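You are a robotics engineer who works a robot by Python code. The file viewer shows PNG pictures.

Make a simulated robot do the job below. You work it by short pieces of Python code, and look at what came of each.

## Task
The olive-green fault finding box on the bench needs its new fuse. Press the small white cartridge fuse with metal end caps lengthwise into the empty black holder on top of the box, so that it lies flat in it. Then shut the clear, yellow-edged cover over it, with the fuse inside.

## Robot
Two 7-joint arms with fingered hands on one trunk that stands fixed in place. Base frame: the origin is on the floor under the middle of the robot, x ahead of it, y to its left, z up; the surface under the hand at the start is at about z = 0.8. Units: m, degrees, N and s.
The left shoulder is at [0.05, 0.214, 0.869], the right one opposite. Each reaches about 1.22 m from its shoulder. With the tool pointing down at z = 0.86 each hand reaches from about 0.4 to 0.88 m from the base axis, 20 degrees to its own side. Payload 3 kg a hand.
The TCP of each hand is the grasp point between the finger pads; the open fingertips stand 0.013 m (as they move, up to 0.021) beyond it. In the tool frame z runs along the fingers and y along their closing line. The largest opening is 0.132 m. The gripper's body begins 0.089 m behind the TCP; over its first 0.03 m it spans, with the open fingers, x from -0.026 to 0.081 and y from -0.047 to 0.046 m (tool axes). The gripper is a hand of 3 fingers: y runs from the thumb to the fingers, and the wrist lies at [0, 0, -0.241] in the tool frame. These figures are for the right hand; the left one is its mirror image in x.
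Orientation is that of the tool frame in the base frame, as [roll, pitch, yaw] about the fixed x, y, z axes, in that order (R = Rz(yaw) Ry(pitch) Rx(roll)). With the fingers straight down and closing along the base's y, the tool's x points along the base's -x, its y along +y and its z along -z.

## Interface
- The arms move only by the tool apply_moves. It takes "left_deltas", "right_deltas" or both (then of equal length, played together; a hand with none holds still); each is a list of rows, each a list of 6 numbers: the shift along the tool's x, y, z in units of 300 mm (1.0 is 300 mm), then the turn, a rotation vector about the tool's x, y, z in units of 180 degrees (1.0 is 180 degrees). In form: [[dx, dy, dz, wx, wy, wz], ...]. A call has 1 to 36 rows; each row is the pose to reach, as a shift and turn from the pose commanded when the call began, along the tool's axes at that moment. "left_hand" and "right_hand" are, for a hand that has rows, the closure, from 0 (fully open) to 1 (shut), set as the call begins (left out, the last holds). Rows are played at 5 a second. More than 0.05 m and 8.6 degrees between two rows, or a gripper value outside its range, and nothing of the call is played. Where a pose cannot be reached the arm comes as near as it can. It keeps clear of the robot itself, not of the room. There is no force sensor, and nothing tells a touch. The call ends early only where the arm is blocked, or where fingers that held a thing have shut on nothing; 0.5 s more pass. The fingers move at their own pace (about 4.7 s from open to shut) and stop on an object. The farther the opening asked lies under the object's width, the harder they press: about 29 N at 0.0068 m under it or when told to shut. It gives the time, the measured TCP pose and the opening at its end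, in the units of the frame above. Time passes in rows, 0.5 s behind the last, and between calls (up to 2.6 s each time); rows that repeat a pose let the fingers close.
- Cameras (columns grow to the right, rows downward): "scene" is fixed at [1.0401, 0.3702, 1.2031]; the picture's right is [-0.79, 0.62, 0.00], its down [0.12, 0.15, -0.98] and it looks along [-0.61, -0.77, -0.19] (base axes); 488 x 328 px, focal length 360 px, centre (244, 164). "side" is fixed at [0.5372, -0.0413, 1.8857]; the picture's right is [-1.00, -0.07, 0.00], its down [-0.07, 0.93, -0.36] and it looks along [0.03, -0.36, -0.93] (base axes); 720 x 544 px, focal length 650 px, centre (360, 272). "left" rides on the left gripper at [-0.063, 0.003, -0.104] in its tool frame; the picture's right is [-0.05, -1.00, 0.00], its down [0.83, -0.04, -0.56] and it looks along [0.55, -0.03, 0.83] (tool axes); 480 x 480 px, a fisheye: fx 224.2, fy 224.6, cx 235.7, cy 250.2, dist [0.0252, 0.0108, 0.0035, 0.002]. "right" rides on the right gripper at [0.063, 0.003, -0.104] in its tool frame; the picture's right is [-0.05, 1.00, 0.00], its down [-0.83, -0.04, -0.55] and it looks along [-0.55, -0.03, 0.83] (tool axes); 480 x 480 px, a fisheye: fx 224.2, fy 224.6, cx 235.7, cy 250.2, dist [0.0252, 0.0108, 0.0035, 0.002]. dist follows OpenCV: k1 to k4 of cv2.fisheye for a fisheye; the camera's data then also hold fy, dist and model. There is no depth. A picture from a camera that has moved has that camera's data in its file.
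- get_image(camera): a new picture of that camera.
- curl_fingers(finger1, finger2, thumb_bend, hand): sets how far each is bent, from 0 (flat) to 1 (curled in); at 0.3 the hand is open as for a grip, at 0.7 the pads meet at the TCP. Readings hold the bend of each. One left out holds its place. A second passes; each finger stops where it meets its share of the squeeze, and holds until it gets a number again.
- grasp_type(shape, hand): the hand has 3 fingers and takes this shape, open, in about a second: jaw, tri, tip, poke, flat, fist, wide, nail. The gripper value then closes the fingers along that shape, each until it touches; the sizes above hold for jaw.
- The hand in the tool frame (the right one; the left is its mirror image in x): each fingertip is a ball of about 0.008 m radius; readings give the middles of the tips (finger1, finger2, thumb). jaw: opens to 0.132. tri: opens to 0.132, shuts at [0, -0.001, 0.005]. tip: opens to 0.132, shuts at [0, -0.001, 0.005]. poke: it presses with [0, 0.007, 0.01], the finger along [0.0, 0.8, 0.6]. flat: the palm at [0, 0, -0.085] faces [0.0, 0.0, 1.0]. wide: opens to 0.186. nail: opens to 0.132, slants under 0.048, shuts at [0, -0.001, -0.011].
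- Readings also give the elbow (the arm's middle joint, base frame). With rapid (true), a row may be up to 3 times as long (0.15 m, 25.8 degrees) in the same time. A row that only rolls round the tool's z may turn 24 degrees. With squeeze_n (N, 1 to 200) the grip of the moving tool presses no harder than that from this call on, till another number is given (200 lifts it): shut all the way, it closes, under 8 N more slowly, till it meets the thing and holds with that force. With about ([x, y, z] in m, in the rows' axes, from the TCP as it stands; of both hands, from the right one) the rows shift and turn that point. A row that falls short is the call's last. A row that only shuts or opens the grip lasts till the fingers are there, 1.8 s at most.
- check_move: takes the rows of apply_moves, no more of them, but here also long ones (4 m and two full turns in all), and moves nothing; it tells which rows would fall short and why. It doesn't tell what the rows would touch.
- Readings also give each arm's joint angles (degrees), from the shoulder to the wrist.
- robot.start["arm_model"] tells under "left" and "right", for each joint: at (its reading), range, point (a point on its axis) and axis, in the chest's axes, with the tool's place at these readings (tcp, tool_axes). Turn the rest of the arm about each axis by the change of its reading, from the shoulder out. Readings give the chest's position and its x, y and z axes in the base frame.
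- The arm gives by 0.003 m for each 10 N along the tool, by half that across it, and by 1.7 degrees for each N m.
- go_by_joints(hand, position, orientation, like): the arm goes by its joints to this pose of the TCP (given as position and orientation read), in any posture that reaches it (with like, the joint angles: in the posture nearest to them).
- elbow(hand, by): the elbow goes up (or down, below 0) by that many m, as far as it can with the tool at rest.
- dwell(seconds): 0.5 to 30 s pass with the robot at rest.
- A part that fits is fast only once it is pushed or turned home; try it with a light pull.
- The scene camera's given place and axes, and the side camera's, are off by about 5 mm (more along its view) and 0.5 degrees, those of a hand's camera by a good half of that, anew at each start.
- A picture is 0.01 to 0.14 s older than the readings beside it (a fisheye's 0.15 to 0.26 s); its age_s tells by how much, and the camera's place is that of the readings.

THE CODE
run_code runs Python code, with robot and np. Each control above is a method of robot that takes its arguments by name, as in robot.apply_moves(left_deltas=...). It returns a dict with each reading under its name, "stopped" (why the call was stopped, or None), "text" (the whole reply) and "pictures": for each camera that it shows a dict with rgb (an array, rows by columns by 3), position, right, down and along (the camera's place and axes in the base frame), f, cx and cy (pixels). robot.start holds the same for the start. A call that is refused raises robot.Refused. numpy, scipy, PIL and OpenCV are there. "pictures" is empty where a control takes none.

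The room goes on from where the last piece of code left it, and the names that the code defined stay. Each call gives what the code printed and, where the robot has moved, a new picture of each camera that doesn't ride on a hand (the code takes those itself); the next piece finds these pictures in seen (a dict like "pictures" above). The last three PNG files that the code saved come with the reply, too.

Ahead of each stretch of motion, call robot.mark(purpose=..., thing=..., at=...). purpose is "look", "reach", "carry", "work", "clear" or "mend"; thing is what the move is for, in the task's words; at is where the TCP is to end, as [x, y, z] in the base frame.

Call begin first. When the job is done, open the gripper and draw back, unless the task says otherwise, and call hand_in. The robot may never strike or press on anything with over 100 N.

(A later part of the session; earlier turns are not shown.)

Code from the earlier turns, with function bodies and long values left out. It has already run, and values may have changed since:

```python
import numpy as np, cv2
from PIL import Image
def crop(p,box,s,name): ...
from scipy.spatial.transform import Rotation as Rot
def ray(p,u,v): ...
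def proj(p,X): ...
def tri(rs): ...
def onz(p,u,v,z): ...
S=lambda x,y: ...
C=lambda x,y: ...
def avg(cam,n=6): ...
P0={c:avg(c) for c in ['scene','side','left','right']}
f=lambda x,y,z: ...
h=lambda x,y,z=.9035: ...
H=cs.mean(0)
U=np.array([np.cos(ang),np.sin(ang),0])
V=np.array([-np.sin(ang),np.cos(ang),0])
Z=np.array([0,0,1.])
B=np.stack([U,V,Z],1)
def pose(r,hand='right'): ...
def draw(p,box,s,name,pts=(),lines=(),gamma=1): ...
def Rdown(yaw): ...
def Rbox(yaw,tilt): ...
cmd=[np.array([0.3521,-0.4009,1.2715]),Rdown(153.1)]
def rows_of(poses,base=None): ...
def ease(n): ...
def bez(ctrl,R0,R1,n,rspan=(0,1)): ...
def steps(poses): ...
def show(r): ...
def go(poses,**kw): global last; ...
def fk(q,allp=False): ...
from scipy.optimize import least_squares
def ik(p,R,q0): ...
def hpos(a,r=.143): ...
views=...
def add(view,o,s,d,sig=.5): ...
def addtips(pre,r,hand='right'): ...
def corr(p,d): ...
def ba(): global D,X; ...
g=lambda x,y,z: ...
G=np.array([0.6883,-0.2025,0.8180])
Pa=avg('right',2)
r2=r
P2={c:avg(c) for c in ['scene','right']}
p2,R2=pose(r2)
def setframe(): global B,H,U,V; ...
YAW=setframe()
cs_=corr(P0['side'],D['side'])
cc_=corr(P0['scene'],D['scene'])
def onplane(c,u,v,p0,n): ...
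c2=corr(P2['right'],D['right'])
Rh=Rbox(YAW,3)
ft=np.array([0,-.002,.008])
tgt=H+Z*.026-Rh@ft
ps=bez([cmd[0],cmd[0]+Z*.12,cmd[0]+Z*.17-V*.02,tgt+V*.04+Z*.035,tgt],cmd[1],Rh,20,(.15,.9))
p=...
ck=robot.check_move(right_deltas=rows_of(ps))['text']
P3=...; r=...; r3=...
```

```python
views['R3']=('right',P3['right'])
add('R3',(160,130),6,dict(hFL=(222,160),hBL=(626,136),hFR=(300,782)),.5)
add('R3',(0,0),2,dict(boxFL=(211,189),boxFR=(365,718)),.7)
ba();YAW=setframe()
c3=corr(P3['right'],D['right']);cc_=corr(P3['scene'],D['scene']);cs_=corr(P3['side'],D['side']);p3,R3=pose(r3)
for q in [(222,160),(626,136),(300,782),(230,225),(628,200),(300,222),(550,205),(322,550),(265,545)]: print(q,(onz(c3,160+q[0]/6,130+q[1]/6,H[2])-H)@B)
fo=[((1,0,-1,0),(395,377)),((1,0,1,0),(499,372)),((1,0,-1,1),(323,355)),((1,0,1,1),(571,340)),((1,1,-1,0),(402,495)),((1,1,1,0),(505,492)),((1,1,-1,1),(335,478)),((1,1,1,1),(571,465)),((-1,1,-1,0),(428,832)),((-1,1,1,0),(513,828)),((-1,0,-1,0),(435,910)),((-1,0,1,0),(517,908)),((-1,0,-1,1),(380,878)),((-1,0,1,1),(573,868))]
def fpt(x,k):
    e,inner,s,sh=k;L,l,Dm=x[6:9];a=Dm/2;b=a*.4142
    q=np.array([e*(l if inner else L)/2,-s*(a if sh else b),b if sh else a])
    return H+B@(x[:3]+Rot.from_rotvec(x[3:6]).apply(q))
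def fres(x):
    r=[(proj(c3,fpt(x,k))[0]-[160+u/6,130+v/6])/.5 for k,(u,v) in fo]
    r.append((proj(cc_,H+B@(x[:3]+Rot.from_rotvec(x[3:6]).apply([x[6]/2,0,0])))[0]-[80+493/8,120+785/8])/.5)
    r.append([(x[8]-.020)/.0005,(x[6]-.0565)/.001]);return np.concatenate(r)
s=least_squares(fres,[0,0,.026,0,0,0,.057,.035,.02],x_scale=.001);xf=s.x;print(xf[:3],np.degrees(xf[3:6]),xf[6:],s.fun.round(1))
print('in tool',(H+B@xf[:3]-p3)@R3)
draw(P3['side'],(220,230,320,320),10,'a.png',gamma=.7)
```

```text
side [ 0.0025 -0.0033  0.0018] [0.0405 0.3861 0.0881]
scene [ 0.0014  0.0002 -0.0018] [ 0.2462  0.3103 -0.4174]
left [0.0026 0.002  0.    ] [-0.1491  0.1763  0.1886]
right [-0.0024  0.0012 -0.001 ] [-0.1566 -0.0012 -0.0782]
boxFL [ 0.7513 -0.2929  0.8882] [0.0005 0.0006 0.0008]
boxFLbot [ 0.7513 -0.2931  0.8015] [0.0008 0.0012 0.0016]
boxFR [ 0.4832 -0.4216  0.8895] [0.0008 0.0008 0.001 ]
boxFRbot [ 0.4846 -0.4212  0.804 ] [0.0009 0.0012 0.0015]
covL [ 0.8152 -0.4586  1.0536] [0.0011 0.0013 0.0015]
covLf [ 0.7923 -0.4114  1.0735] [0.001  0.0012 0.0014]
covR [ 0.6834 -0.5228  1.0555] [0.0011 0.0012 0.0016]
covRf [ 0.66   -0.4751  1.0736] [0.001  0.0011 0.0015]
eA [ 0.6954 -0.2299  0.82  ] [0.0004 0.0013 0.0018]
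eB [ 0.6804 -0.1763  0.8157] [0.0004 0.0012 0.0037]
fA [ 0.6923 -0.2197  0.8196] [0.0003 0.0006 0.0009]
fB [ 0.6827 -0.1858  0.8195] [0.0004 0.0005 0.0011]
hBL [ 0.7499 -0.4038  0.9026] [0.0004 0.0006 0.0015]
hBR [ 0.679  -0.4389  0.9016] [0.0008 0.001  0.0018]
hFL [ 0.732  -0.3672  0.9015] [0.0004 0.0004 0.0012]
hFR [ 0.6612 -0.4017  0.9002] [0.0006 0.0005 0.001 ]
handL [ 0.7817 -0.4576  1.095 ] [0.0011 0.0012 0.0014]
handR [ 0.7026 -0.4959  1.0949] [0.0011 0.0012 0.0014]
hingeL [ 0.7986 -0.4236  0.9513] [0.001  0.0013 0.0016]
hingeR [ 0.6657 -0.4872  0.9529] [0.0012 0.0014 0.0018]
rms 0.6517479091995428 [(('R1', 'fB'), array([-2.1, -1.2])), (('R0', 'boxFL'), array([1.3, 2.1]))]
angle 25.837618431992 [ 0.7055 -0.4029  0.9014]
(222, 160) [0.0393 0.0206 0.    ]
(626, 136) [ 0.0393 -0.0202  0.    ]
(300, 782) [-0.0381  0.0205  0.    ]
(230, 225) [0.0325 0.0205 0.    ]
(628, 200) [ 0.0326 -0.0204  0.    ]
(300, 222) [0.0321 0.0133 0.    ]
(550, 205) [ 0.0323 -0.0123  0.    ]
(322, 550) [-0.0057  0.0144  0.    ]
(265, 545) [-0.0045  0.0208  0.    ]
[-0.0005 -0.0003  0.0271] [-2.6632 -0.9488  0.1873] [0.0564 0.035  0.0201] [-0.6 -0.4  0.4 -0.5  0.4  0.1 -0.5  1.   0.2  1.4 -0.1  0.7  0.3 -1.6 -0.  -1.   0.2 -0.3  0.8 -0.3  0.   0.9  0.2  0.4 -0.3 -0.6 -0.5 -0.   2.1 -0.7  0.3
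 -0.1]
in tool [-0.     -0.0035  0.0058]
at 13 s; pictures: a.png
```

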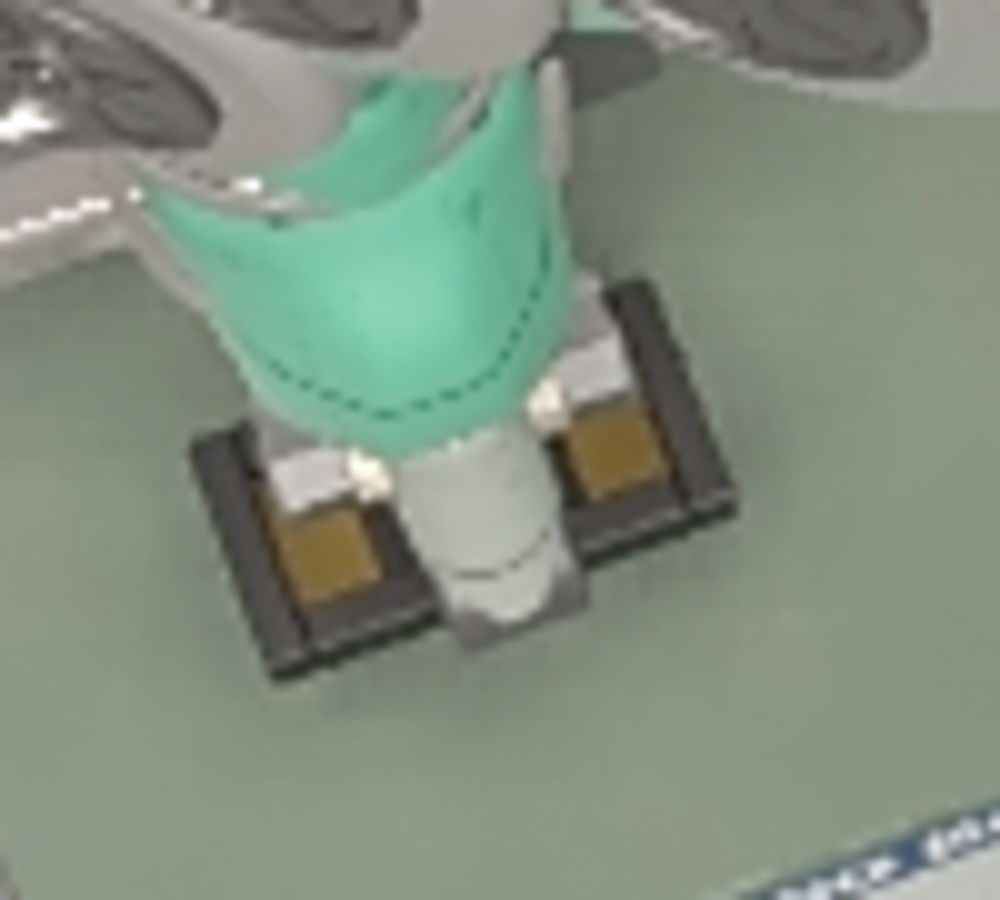

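```python
tgt=cmd[0]+U*.0003+V*.0003;tgt[2]=H[2]+.0128
robot.mark(purpose='carry',thing='white cartridge fuse into the black holder',at=tgt.tolist())
r4=r=go(bez([cmd[0],tgt],cmd[1],cmd[1],6))
P4={c:avg(c,4) for c in ['scene','side','right']}
draw(P4['right'],(160,130,320,310),6,'a.png',gamma=.5)
draw(P4['scene'],(115,190,185,245),14,'b.png',gamma=.7)
draw(P4['side'],(220,230,320,320),10,'c.png',gamma=.7)
```

```text
stopped None {'time': 13.9, 'right_position': [0.7057, -0.4045, 0.9163], 'right_orientation': [177.1, 0.2, 26.2], 'right_width': 0.0177, 'right_shape': 'jaw', 'right_bend': [0.66, 0.66, 0.64], 'right_fingertips': [[0.0124, 0.0149, 0.0053], [-0.0119, 0.0148, 0.0048], [-0.0003, -0.0169, 0.0024]], 'right_joint angles': [27.3, 15.8, -9.0, 13.2, 10.1, 25.6, 48.2], 'right_elbow': [0.48, -0.3231, 1.2969], "right joints allow a turn about the tool's z of": [120.0, -220.0]}
meas-cmd [-0.0009  0.0006  0.0021] [0.0021 0.2236 0.3296]
at 14 s; pictures: scene, side, a.png, b.png, c.png
```

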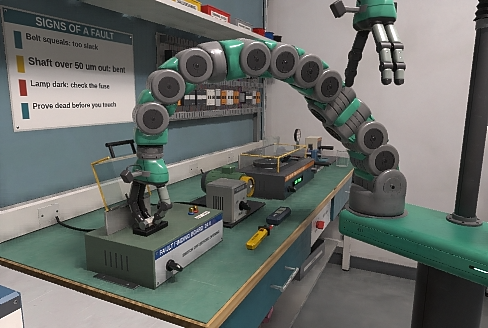

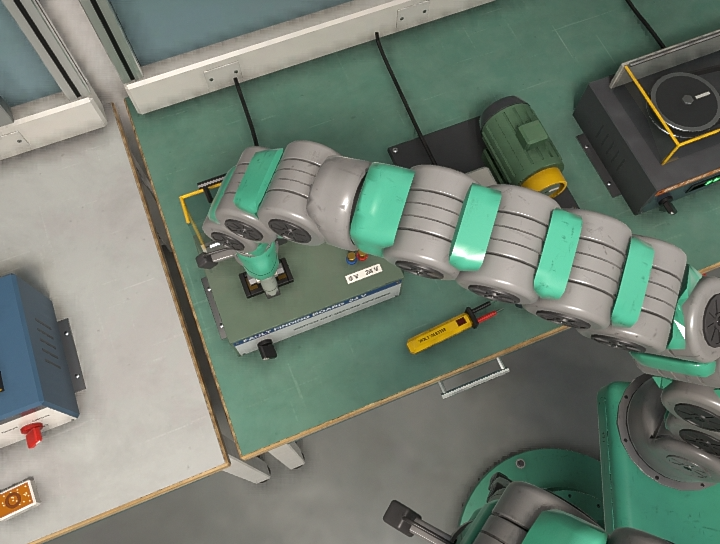

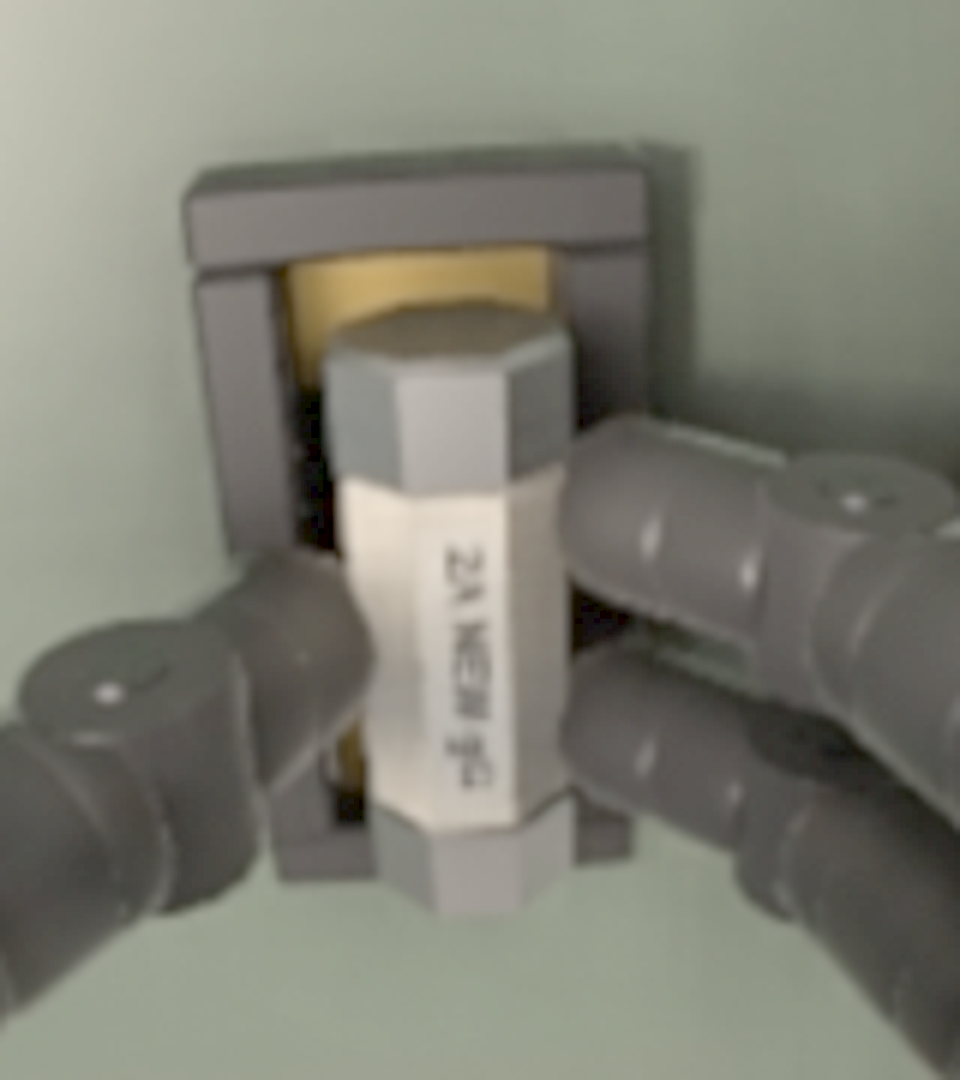

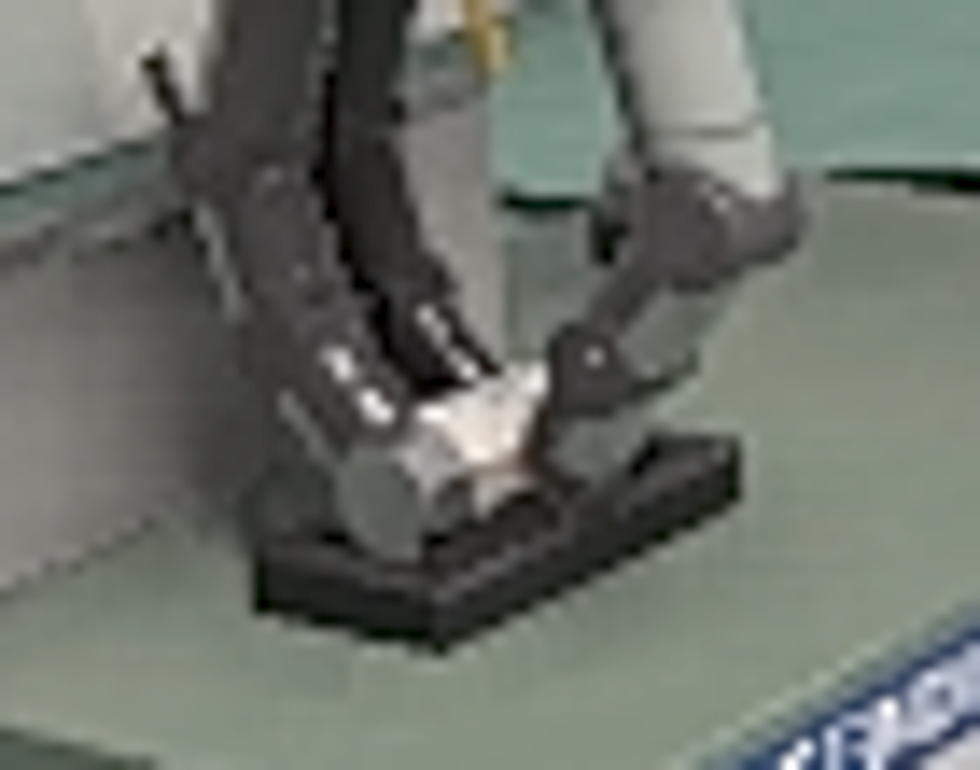

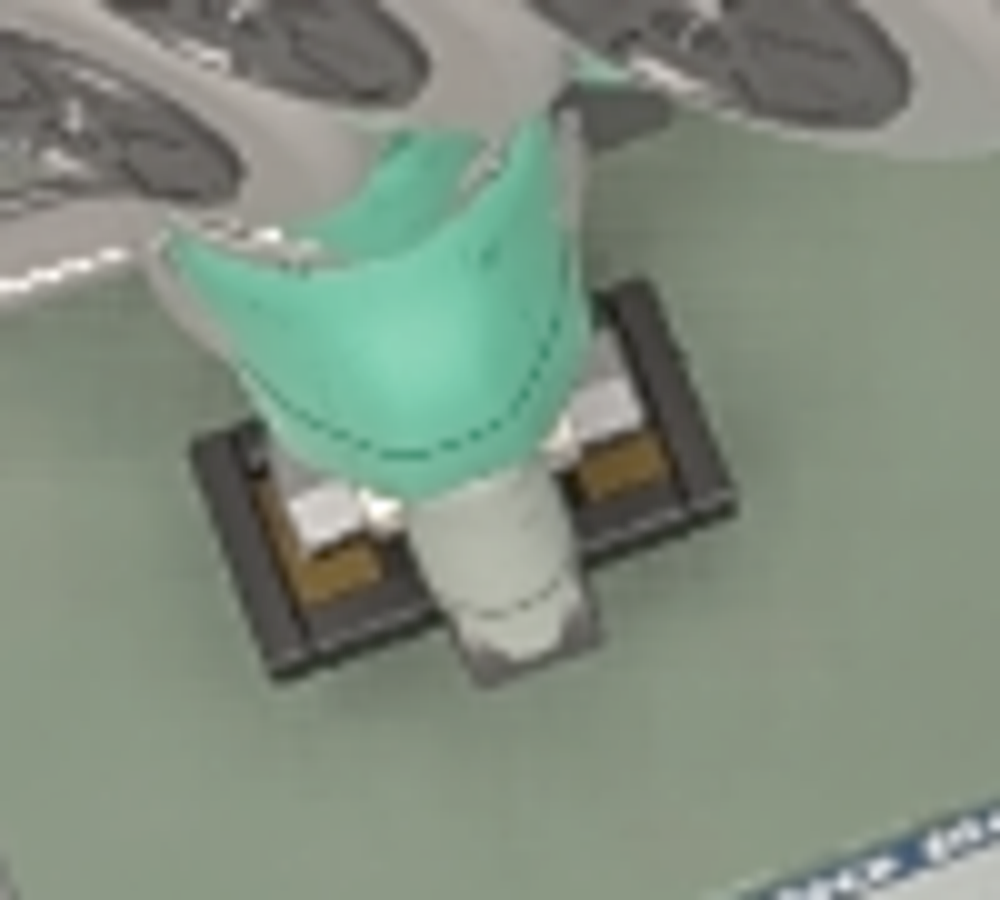

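```python
views['R4']=('right',P4['right'])
add('R4',(160,130),6,dict(hFL=(184,199),hBL=(648,170),hFR=(278,883),hBR=(635,859)),.4)
ba();YAW=setframe()
c3=corr(P4['right'],D['right']);cc_=corr(P4['scene'],D['scene']);p4,R4=pose(r4)
def fres(x):
    r=[(proj(c3,fpt(x,k))[0]-[160+(u+2)/6,130+(v+1)/6])/.5 for k,(u,v) in fo]
    r.append((proj(cc_,H+B@(x[:3]+Rot.from_rotvec(x[3:6]).apply([x[6]/2,0,0])))[0]-[115+378/14,190+508/14])/.5)
    r.append([(x[8]-.020)/.0005,(x[6]-.0565)/.001]);return np.concatenate(r)
s=least_squares(fres,[0,0,.01,0,0,0,.057,.035,.02],x_scale=.001);xf=s.x;print(xf[:3],np.degrees(xf[3:6]),xf[6:],s.fun.round(1))
for t in r4['right_fingertips']: print((p4+R4@t-H)@B)
show(robot.get_image(camera='right'))
```

```text
side [ 0.004  -0.0036  0.0029] [0.0037 0.2751 0.0257]
scene [ 0.0014 -0.0001 -0.0017] [ 0.2198  0.3048 -0.4364]
left [ 0.0025  0.0018 -0.    ] [-0.1414  0.1754  0.1688]
right [-0.0022  0.0013 -0.0011] [-0.1185  0.0177 -0.1161]
boxFL [ 0.7514 -0.2928  0.8881] [0.0005 0.0006 0.0008]
boxFLbot [ 0.7515 -0.2926  0.8018] [0.0008 0.0012 0.0016]
boxFR [ 0.4836 -0.4216  0.8895] [0.0008 0.0008 0.001 ]
boxFRbot [ 0.485  -0.4209  0.804 ] [0.0009 0.0012 0.0015]
covL [ 0.8154 -0.458   1.0534] [0.0011 0.0013 0.0014]
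covLf [ 0.7925 -0.4108  1.0733] [0.001  0.0012 0.0014]
covR [ 0.6837 -0.5223  1.0552] [0.0011 0.0012 0.0016]
covRf [ 0.6603 -0.4747  1.0733] [0.001  0.0011 0.0015]
eA [ 0.6956 -0.2297  0.8202] [0.0004 0.0013 0.0018]
eB [ 0.6806 -0.1762  0.8161] [0.0004 0.0012 0.0037]
fA [ 0.6925 -0.2195  0.8199] [0.0004 0.0006 0.0009]
fB [ 0.6829 -0.1856  0.8197] [0.0004 0.0005 0.0011]
hBL [ 0.7505 -0.4033  0.9016] [0.0004 0.0006 0.0015]
hBR [ 0.6795 -0.4381  0.9004] [0.0006 0.0006 0.001 ]
hFL [ 0.7324 -0.3663  0.9013] [0.0004 0.0004 0.0011]
hFR [ 0.6614 -0.4008  0.9005] [0.0006 0.0005 0.0009]
handL [ 0.7818 -0.457   1.0947] [0.0011 0.0012 0.0014]
handR [ 0.7028 -0.4954  1.0946] [0.0011 0.0012 0.0014]
hingeL [ 0.7988 -0.4229  0.9512] [0.001  0.0013 0.0016]
hingeR [ 0.666  -0.4867  0.9527] [0.0011 0.0014 0.0018]
rms 0.8489845937093106 [(('R1', 'fB'), array([-2.1, -1.3])), (('R1', 'boxFL'), array([-2.1, -1. ])), (('R0', 'boxFL'), array([1.1, 2.3])), (('R3', 'hFL'), array([-2.8, -2.6])), (('R3', 'hBL'), array([-1.5, -3.2])), (('R4', 'hFR'), array([2.9, 0.4]))]
angle 25.842399312514956 [ 0.706  -0.4021  0.901 ]
[-0.0006 -0.0017  0.0082] [-2.4885 -0.5451  0.2997] [0.0568 0.0352 0.0204] [-0.5 -0.4  0.3 -0.6  0.5  0.3 -0.7  1.2  0.2  1.2 -0.1  0.6  0.3 -1.5 -0.1 -1.   0.1 -0.5  0.8 -0.4 -0.   0.9  0.2  0.4 -0.4 -0.5 -0.4  0.1  1.1 -0.9  0.7
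  0.3]
[ 0.0112 -0.0171  0.0108]
[-0.0131 -0.0171  0.0113]
[-0.0017  0.0147  0.0121]
stopped None {}
at 14 s; pictures: none, as the robot has not moved
```

```python
tgt=cmd[0]+U*.0007+V*.0013-Z*.0028
robot.mark(purpose='carry',thing='white cartridge fuse into the black holder',at=tgt.tolist())
r=go(bez([cmd[0],tgt],cmd[1],cmd[1],2))
r5=r=go([tuple(cmd)],right_hand=0.79)
P5={c:avg(c,4) for c in ['scene','side','right']}
draw(P5['right'],(160,130,320,310),6,'a.png',gamma=.5)
draw(P5['scene'],(115,190,185,245),14,'b.png',gamma=.7)
draw(P5['side'],(220,230,320,320),10,'c.png',gamma=.7)
```

```text
stopped None {'time': 14.5, 'right_position': [0.7065, -0.4045, 0.9159], 'right_orientation': [177.2, 0.2, 26.1], 'right_width': 0.0185, 'right_shape': 'jaw', 'right_bend': [0.66, 0.66, 0.64], 'right_fingertips': [[0.0124, 0.0149, 0.0053], [-0.0119, 0.0148, 0.0048], [0.0, -0.0156, 0.0029]], 'right_joint angles': [27.2, 15.8, -9.0, 13.2, 10.1, 25.7, 48.1], 'right_elbow': [0.48, -0.3231, 1.2969], "right joints allow a turn about the tool's z of": [120.0, -220.0]}
meas-cmd [-0.0002 -0.0009  0.0045] [0.0922 0.2674 0.2294]
stopped None {'time': 15.8, 'right_position': [0.7067, -0.4036, 0.9149], 'right_orientation': [177.0, -0.1, 26.1], 'right_width': 0.0277, 'right_shape': 'jaw', 'right_bend': [0.64, 0.64, 0.62], 'right_fingertips': [[0.0117, 0.0194, 0.0042], [-0.012, 0.0187, 0.0052], [-0.0011, -0.0178, 0.0005]], 'right_joint angles': [27.2, 15.8, -9.1, 13.2, 10.1, 25.5, 48.3], 'right_elbow': [0.4789, -0.3226, 1.2969], "right joints allow a turn about the tool's z of": [120.0, -220.0]}
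meas-cmd [ 0.     -0.      0.0035] [ 0.0438 -0.0899  0.2298]
at 16 s; pictures: scene, side, a.png, b.png, c.png
```

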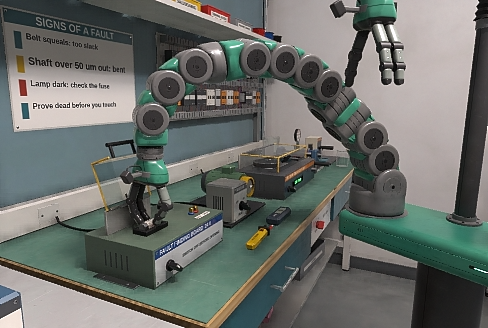

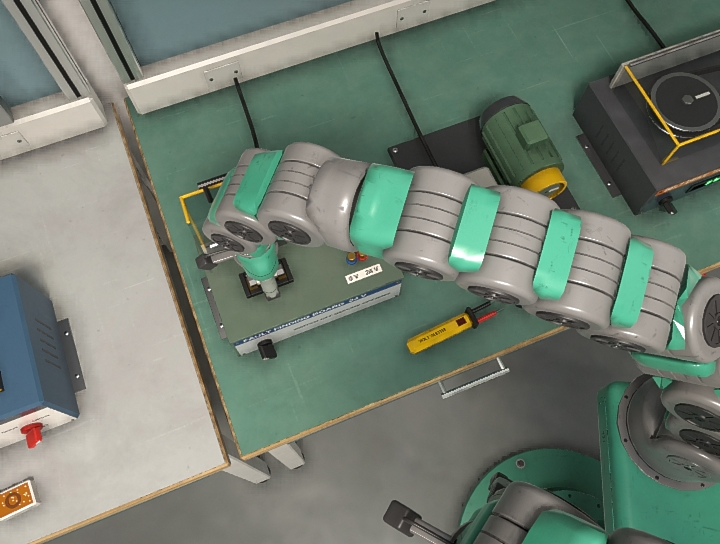

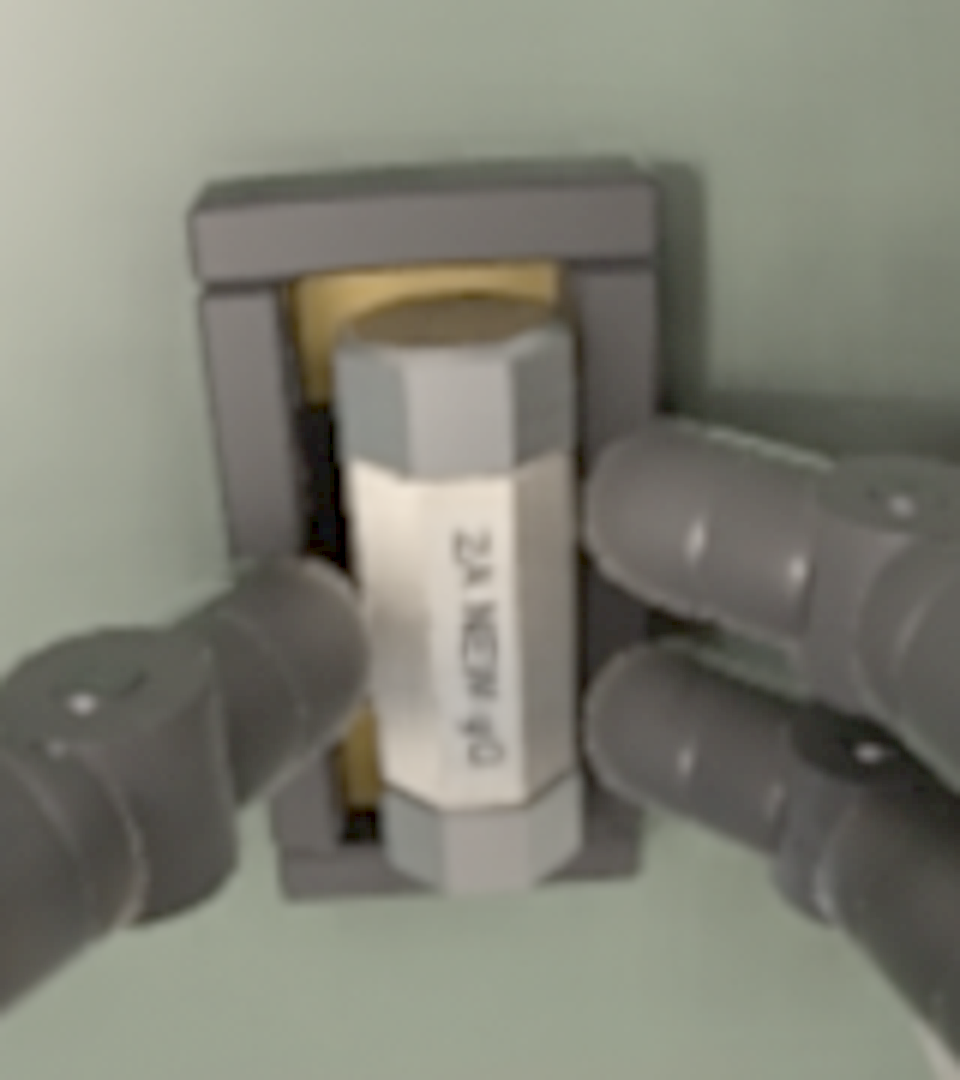

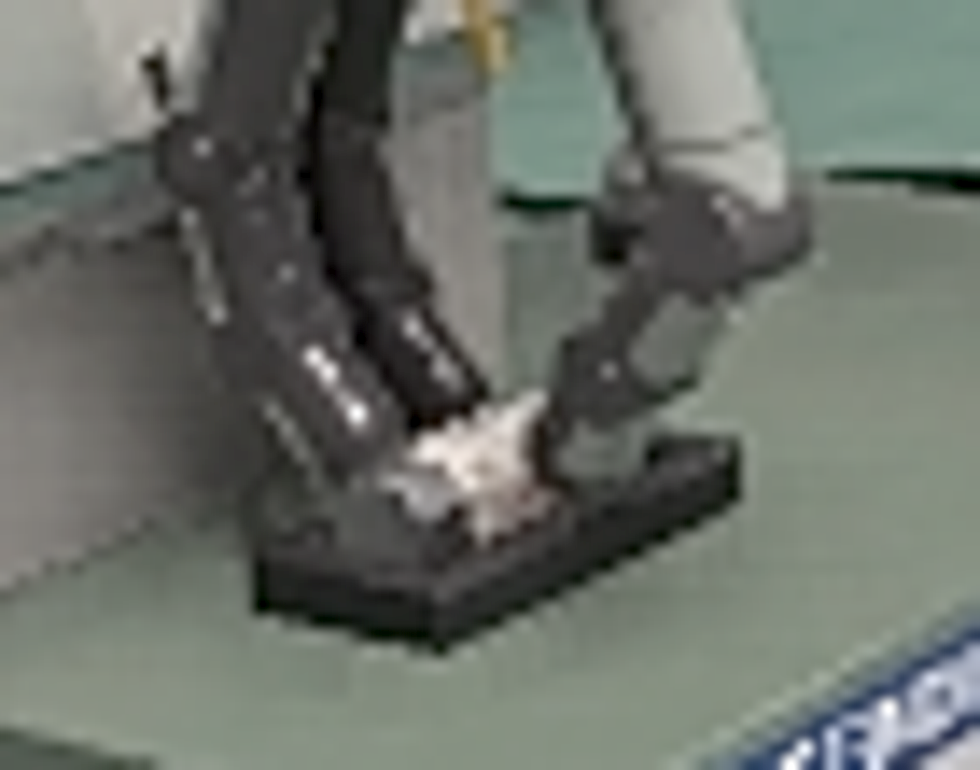

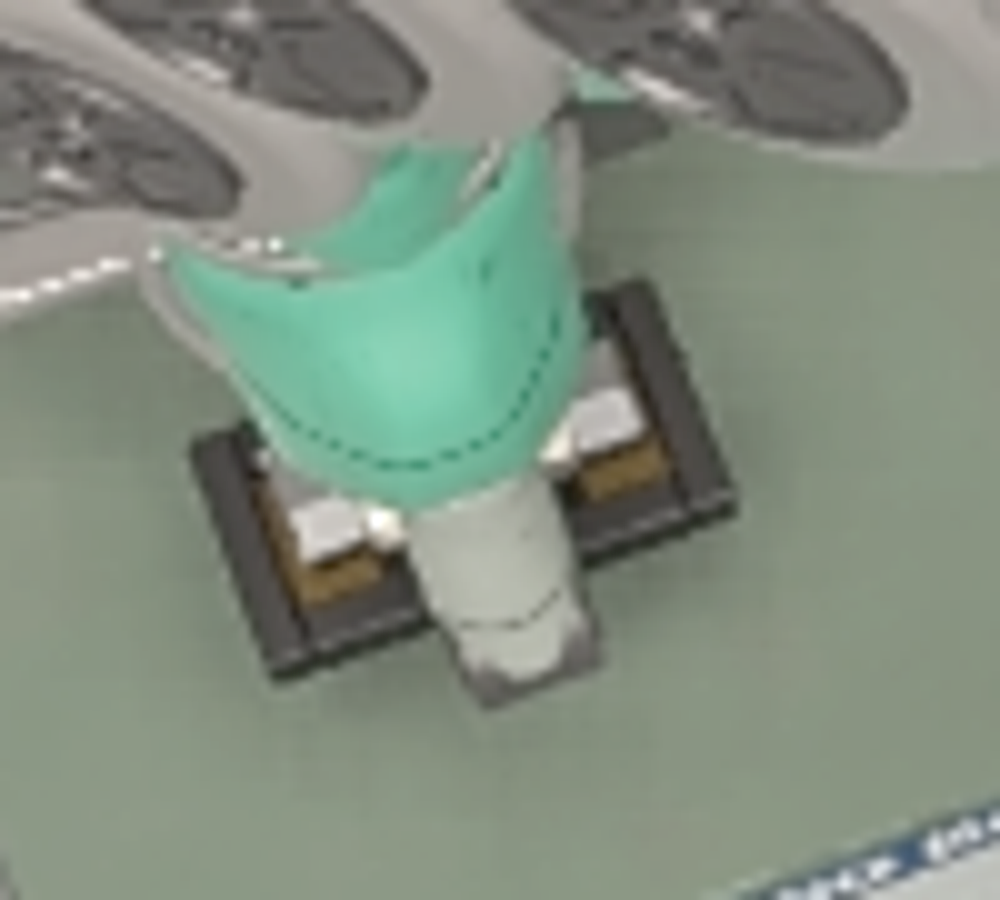

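```python
keys=[k for k,_ in fo]
def fitfuse(PP,px,hold,sc=None,o=(160,130),s=6):
    c=corr(PP['right'],D['right']);cc=corr(PP['scene'],D['scene'])
    hp=[H+U*a*.0395+V*b*.0206 for a,b in[(1,1),(1,-1),(-1,1),(-1,-1)]]
    def res(x):
        c2=dict(c);c2['position']=c['position']+x[9:12]
        r=[(proj(c2,fpt(x,k))[0]-[o[0]+q[0]/s,o[1]+q[1]/s])/.5 for k,q in zip(keys,px) if q]
        r+=[(proj(c2,h)[0]-[o[0]+q[0]/s,o[1]+q[1]/s])/.4 for h,q in zip(hp,hold) if q]
        r.append([(x[8]-.0203)/.0001,(x[6]-.0568)/.0001,(x[7]-.0352)/.0001]);r.append(x[9:12]/.001);return np.concatenate(r)
    S_=least_squares(res,[0,0,.005,0,0,0,.057,.035,.02,0,0,0],x_scale=.001);x=S_.x
    print('fuse',x[:3],np.degrees(x[3:6]),'cam',x[9:],'rms',S_.fun.std());return x
fitfuse(P4,[(u+2,v+1) for _,(u,v) in fo],[(184,199),(648,170),(278,883),(635,859)])
x5=fitfuse(P5,[(405,364),(510,361),(334,345),(575,332),(411,479),(513,476),(346,458),(577,447),(439,812),(524,808),(445,893),(528,890),(387,858),(584,850)],[(190,214),(659,186),(283,900),(641,876)])
print('box top',(X['boxFL']-H)[2],(X['boxFR']-H)[2])
# brass corner heights
c5=corr(P5['right'],D['right']);cs_=corr(P0['side'],D['side'])
for a,b in [((305,403),(395,595)),((340,712),(690,495)),((350,808),(795,455))]:
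    Xb,e=tri([ray(c5,160+a[0]/6,130+a[1]/6),ray(cs_,230+b[0]/14,245+b[1]/14)]);print((Xb-H)@B,e)
    ub=(onz(cs_,230+b[0]/14,245+b[1]/14,.892)-H)@U
    print('  by u',(onplane(c5,160+a[0]/6,130+a[1]/6,H+U*ub,U)-H)@B)
```

```text
fuse [-0.0008 -0.002   0.0086] [-2.4268 -0.8981  0.3058] cam [-0.0002 -0.0005  0.    ] rms 0.6424763046280996
fuse [ 0.0004 -0.0023  0.0037] [-2.8401 -0.8247  0.6508] cam [0.0002 0.0005 0.0008] rms 0.6094080741050213
box top -0.012835543045903508 -0.011477675363055329
[ 0.0186  0.0114 -0.003 ] [0.0009, 0.0009]
  by u [ 0.018   0.0122 -0.0068]
[-0.0173  0.0114 -0.005 ] [0.0006, 0.0006]
  by u [-0.0177  0.0119 -0.0064]
[-0.0302  0.0114 -0.0047] [0.0006, 0.0006]
  by u [-0.0307  0.012  -0.006 ]
at 16 s; pictures: none, as the robot has not moved
```

```python
top=H+U*.0003+V*(-.0026);top[2]=0.9305
low=top.copy();low[2]=0.9165
robot.mark(purpose='work',thing='white cartridge fuse: press it home in the black holder',at=[float(low[0]),float(low[1]),0.923])
r=go(bez([cmd[0],top],cmd[1],cmd[1],3))
r6=r=go([tuple(cmd)]*3+bez([cmd[0],low],cmd[1],cmd[1],8),right_hand=1.0,squeeze_n=200)
P6={c:avg(c,4) for c in ['scene','side','right']}
draw(P6['right'],(160,130,320,310),6,'a.png',gamma=.5)
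draw(P6['scene'],(115,190,185,245),14,'b.png',gamma=.7)
draw(P6['side'],(220,230,320,320),10,'c.png',gamma=.7)
```

```text
stopped None {'time': 16.8, 'right_position': [0.7078, -0.405, 0.9298], 'right_orientation': [177.0, 0.1, 26.1], 'right_width': 0.0265, 'right_shape': 'jaw', 'right_bend': [0.62, 0.62, 0.62], 'right_fingertips': [[0.0123, 0.0225, 0.0048], [-0.012, 0.0218, 0.005], [0.0004, -0.0229, 0.0039]], 'right_joint angles': [27.2, 15.7, -8.9, 12.8, 9.8, 26.3, 48.4], 'right_elbow': [0.4786, -0.3262, 1.3035], "right joints allow a turn about the tool's z of": [120.0, -220.0]}
meas-cmd [ 0.0004 -0.0007 -0.0007] [-0.0438  0.0899  0.2298]
stopped None {'time': 20.3, 'right_position': [0.7084, -0.4055, 0.9255], 'right_orientation': [176.7, 0.0, 26.0], 'right_width': 0.0002, 'right_shape': 'jaw', 'right_bend': [0.71, 0.73, 0.71], 'right_fingertips': [[0.011, 0.0046, 0.0047], [-0.012, 0.0029, 0.0029], [-0.0005, 0.0011, 0.0014]], 'right_joint angles': [27.1, 15.7, -9.0, 12.9, 9.7, 26.0, 48.6], 'right_elbow': [0.4779, -0.3254, 1.3024], "right joints allow a turn about the tool's z of": [120.0, -220.0]}
meas-cmd [ 0.001  -0.0012  0.009 ] [-0.2698 -0.1312  0.1298]
at 20 s; pictures: scene, side, a.png, b.png, c.png
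```

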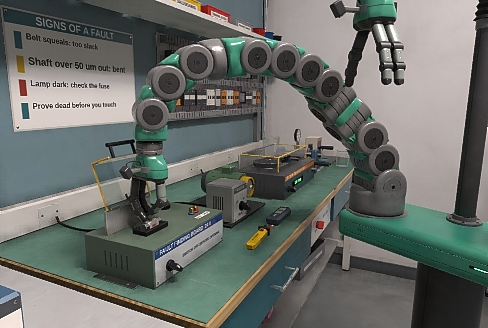

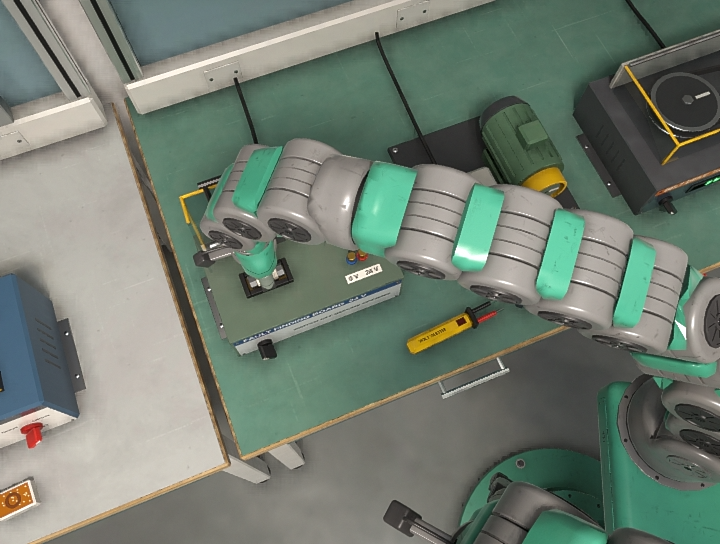

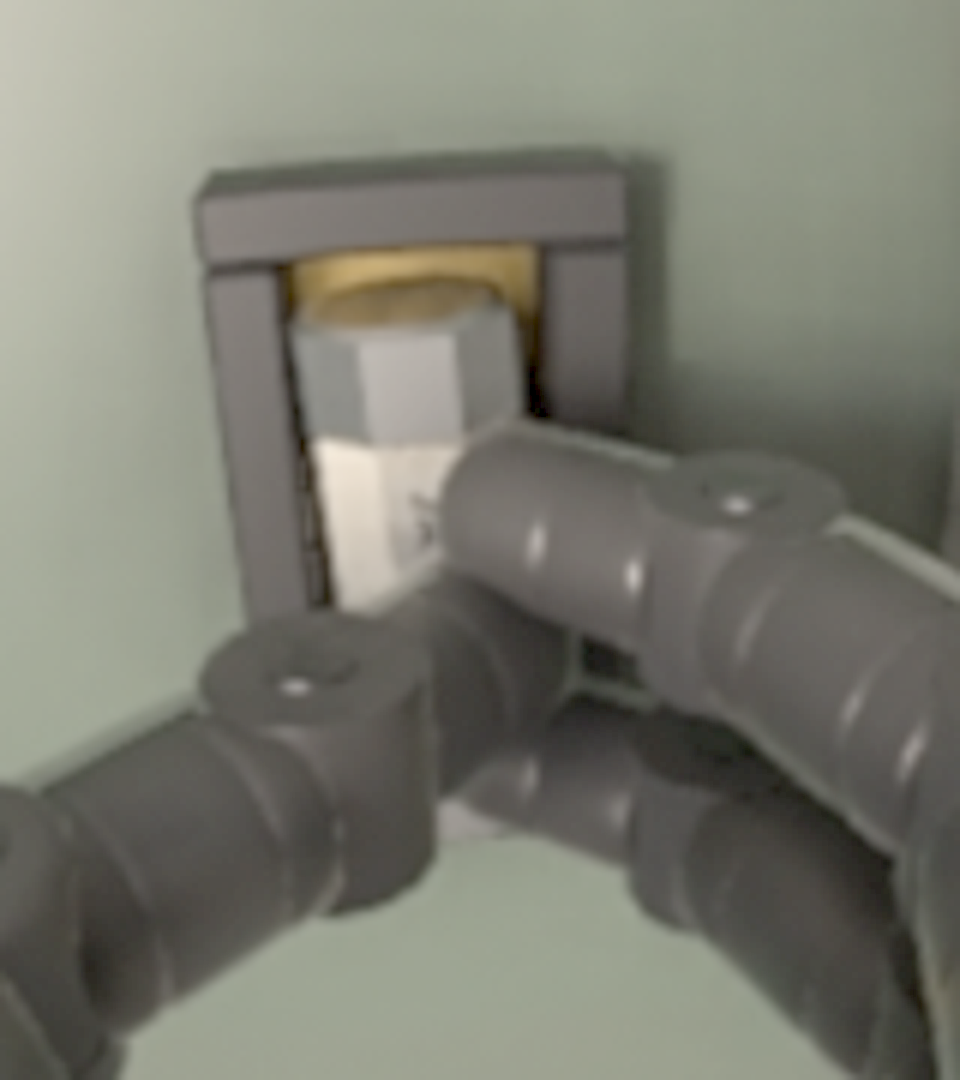

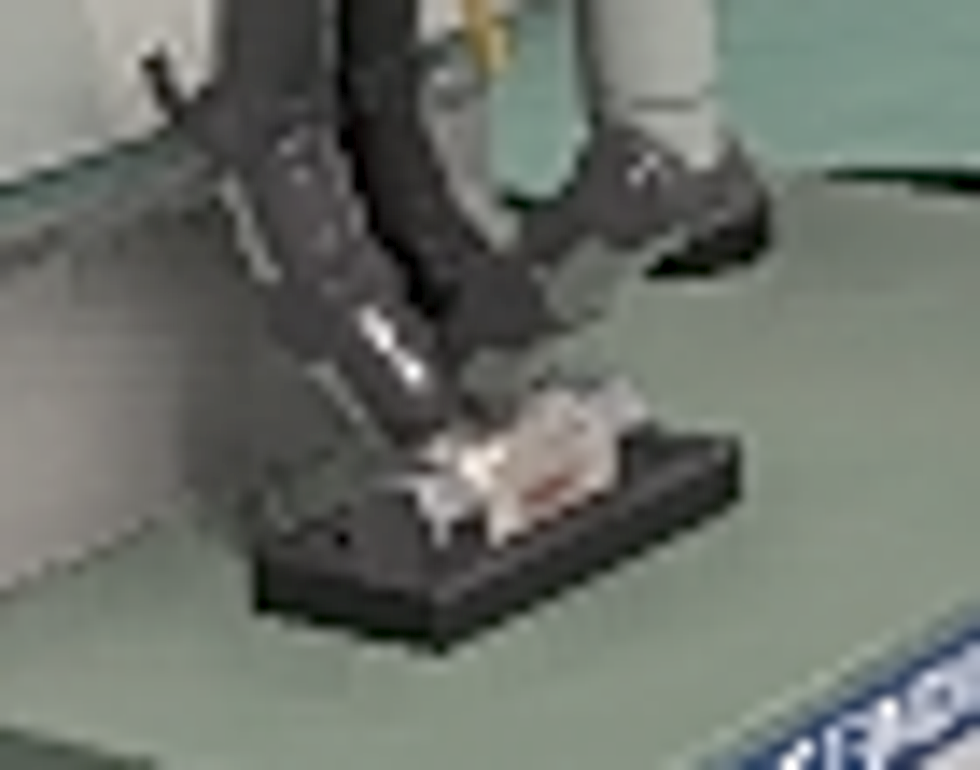

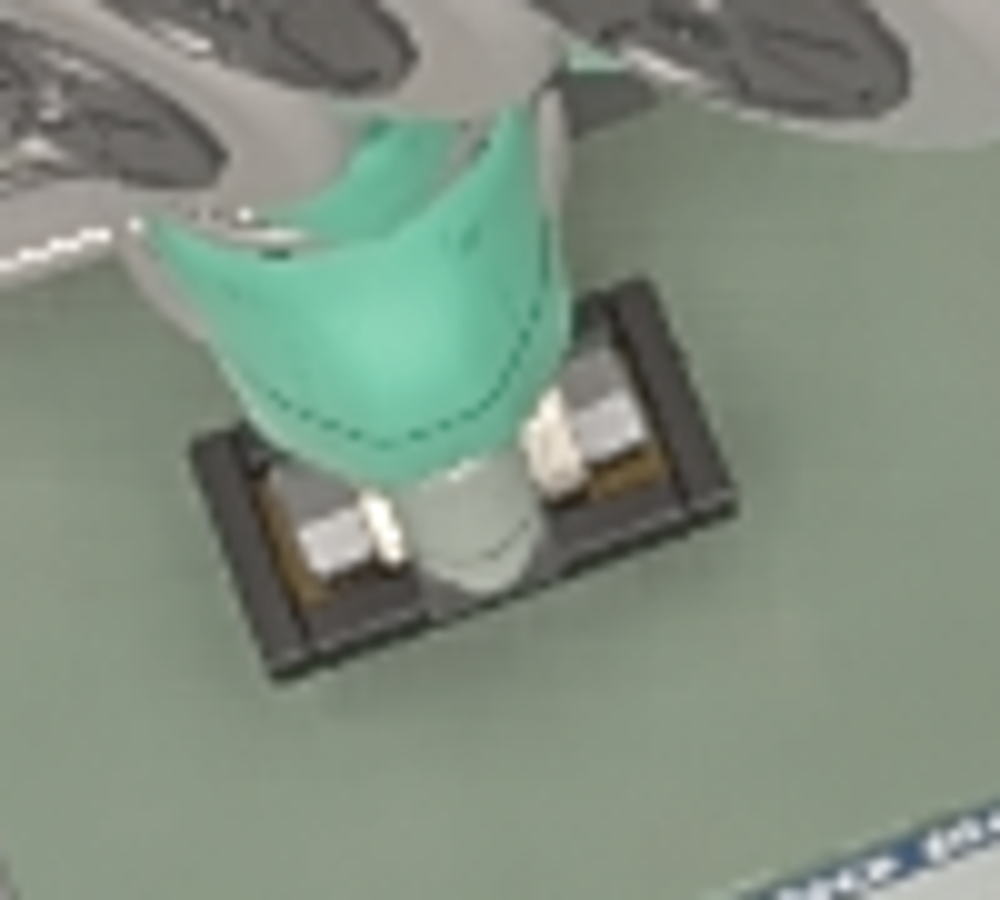

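```python
x6=fitfuse(P6,[(360,340),(455,334),(293,328),(515,308),(368,446),(463,442),(305,438),(524,416),None,None,None,None,None,None],[(197,201),(628,173),None,None])
cs_=corr(P6['side'],D['side'])
for q in [(298,530),(313,577),(628,393),(645,435)]: print((onz(cs_,220+q[0]/10,230+q[1]/10,H[2]+.0105)-H)@B)
```

```text
fuse [0.0004 0.0011 0.0052] [0.5968 1.0092 1.0975] cam [ 0.0004  0.0007 -0.0002] rms 0.64101382485657
[0.0277 0.0038 0.0105]
[0.028  0.0122 0.0105]
[-0.0289  0.0011  0.0105]
[-0.029   0.0089  0.0105]
at 20 s; pictures: none, as the robot has not moved
```

```python
g=H+U*.0003+V*(-.0002);g[2]=0.9165
robot.mark(purpose='work',thing='white cartridge fuse: check its seat with a light pull',at=(g+Z*.004).tolist())
up=cmd[0].copy();up[2]=0.930
r=go(bez([cmd[0],up],cmd[1],cmd[1],3))
P7a={c:avg(c,3) for c in ['scene','right']}
up2=g.copy();up2[2]=.930
r=go(bez([cmd[0],up2],cmd[1],cmd[1],4)+bez([up2,g],cmd[1],cmd[1],4),right_hand=0.78)
P7={c:avg(c,4) for c in ['scene','side','right']}
r=go([tuple(cmd)],right_hand=1.0,squeeze_n=4)
P8={c:avg(c,4) for c in ['scene','side','right']}
r9=r=go(bez([cmd[0],g+Z*.004],cmd[1],cmd[1],3))
P9={c:avg(c,4) for c in ['scene','side','right']}
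def strip(Ps,cam,box,s,name,gamma=.6):
    ims=[]
    for p in Ps:
        im=Image.fromarray(p[cam]['rgb']).crop(box);ims.append((255*(np.array(im.resize((im.width*s,im.height*s),Image.BICUBIC))/255.)**gamma).astype(np.uint8))
    Image.fromarray(np.hstack(ims)).save(name)
draw(P7['right'],(160,130,320,310),6,'a.png',gamma=.5)
strip([P7,P8,P9],'right',(180,140,290,300),5,'b.png')
strip([P7,P8,P9],'scene',(125,200,175,245),11,'c.png')
```

```text
stopped None {'time': 21.4, 'right_position': [0.7094, -0.404, 0.9299], 'right_orientation': [177.0, 0.2, 26.2], 'right_width': 0.0002, 'right_shape': 'jaw', 'right_bend': [0.72, 0.72, 0.71], 'right_fingertips': [[0.0115, 0.0041, 0.0033], [-0.0122, 0.003, 0.0043], [-0.0007, 0.0, 0.0015]], 'right_joint angles': [27.1, 15.7, -8.8, 12.7, 9.7, 26.3, 48.5], 'right_elbow': [0.4754, -0.3244, 1.3059], "right joints allow a turn about the tool's z of": [120.0, -220.0]}
meas-cmd [ 0.002   0.0003 -0.0001] [-0.0878  0.1797  0.3298]
stopped None {'time': 24.0, 'right_position': [0.7072, -0.4016, 0.915], 'right_orientation': [177.0, 0.2, 26.2], 'right_width': 0.0289, 'right_shape': 'jaw', 'right_bend': [0.61, 0.61, 0.61], 'right_fingertips': [[0.0118, 0.0226, 0.0047], [-0.0121, 0.0225, 0.0054], [-0.0002, -0.0232, 0.0042]], 'right_joint angles': [26.8, 15.7, -8.9, 13.3, 9.9, 25.5, 48.5], 'right_elbow': [0.4765, -0.3233, 1.3002], "right joints allow a turn about the tool's z of": [120.0, -220.0]}
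meas-cmd [ 0.0009  0.0005 -0.0015] [-0.0878  0.1797  0.3298]
stopped None {'time': 25.0, 'right_position': [0.7061, -0.4016, 0.916], 'right_orientation': [177.1, 0.3, 26.0], 'right_width': 0.0209, 'right_shape': 'jaw', 'right_bend': [0.65, 0.65, 0.63], 'right_fingertips': [[0.0126, 0.0157, 0.0055], [-0.012, 0.0161, 0.0041], [-0.0014, -0.019, 0.0039]], 'right_joint angles': [26.7, 15.7, -8.9, 13.3, 9.9, 25.5, 48.4], 'right_elbow': [0.4765, -0.3233, 1.3002], "right joints allow a turn about the tool's z of": [120.0, -220.0]}
meas-cmd [-0.0002  0.0005 -0.0005] [-0.0413  0.3135  0.1295]
stopped stopped in row 3 (right hand): the held thing left the tool; the commanded pose is now the measured one {'time': 26.2, 'right_position': [0.7067, -0.4014, 0.9198], 'right_orientation': [177.0, 0.1, 26.1], 'right_width': 0.0084, 'right_shape': 'jaw', 'right_bend': [0.67, 0.67, 0.67], 'right_fingertips': [[0.0123, 0.0122, 0.006], [-0.0128, 0.0132, 0.0064], [0.0002, -0.0134, 0.0049]], 'right_joint angles': [26.7, 15.7, -8.9, 13.2, 9.8, 25.7, 48.5], 'right_elbow': [0.4757, -0.3217, 1.3003], "right joints allow a turn about the tool's z of": [120.0, -220.0]}
meas-cmd [ 0.0004  0.0007 -0.0007] [-0.0438  0.0899  0.2298]
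time: 26.2
left_position: [0.4355, -0.0202, 1.2383]
left_orientation: [180.0, 0.0, 153.1]
left_width: 0.1319
left_shape: jaw
left_bend: [0.3, 0.3, 0.3]
left_fingertips: [[-0.0127, 0.0743, 0.0049], [0.012, 0.0742, 0.0055], [0.0005, -0.0756, 0.0043]]
left_joint angles: [-32.8, 3.9, 0.8, 13.6, -1.6, 38.0, 95.0]
left_elbow: [0.2257, 0.1112, 1.5013]
right_position: [0.7067, -0.4014, 0.9198]
right_orientation: [177.0, 0.1, 26.1]
right_width: 0.0084
right_shape: jaw
right_bend: [0.67, 0.67, 0.67]
right_fingertips: [[0.0123, 0.0122, 0.006], [-0.0128, 0.0132, 0.0064], [0.0002, -0.0134, 0.0049]]
right_joint angles: [26.7, 15.7, -8.9, 13.2, 9.8, 25.7, 48.5]
right_elbow: [0.4757, -0.3217, 1.3003]
right joints allow a turn about the tool's z of: [120.0, -220.0]
chest position: [-0.0012, -0.0001, 0.9544]
chest axes: [[1.0, 0.0, 0.0], [0.0, 1.0, 0.0], [0.0, 0.0, 1.0]]
stopped in row 3 (right hand): the held thing left the tool; the commanded pose is now the measured one
at 26 s; pictures: scene, side, a.png, b.png, c.png
```

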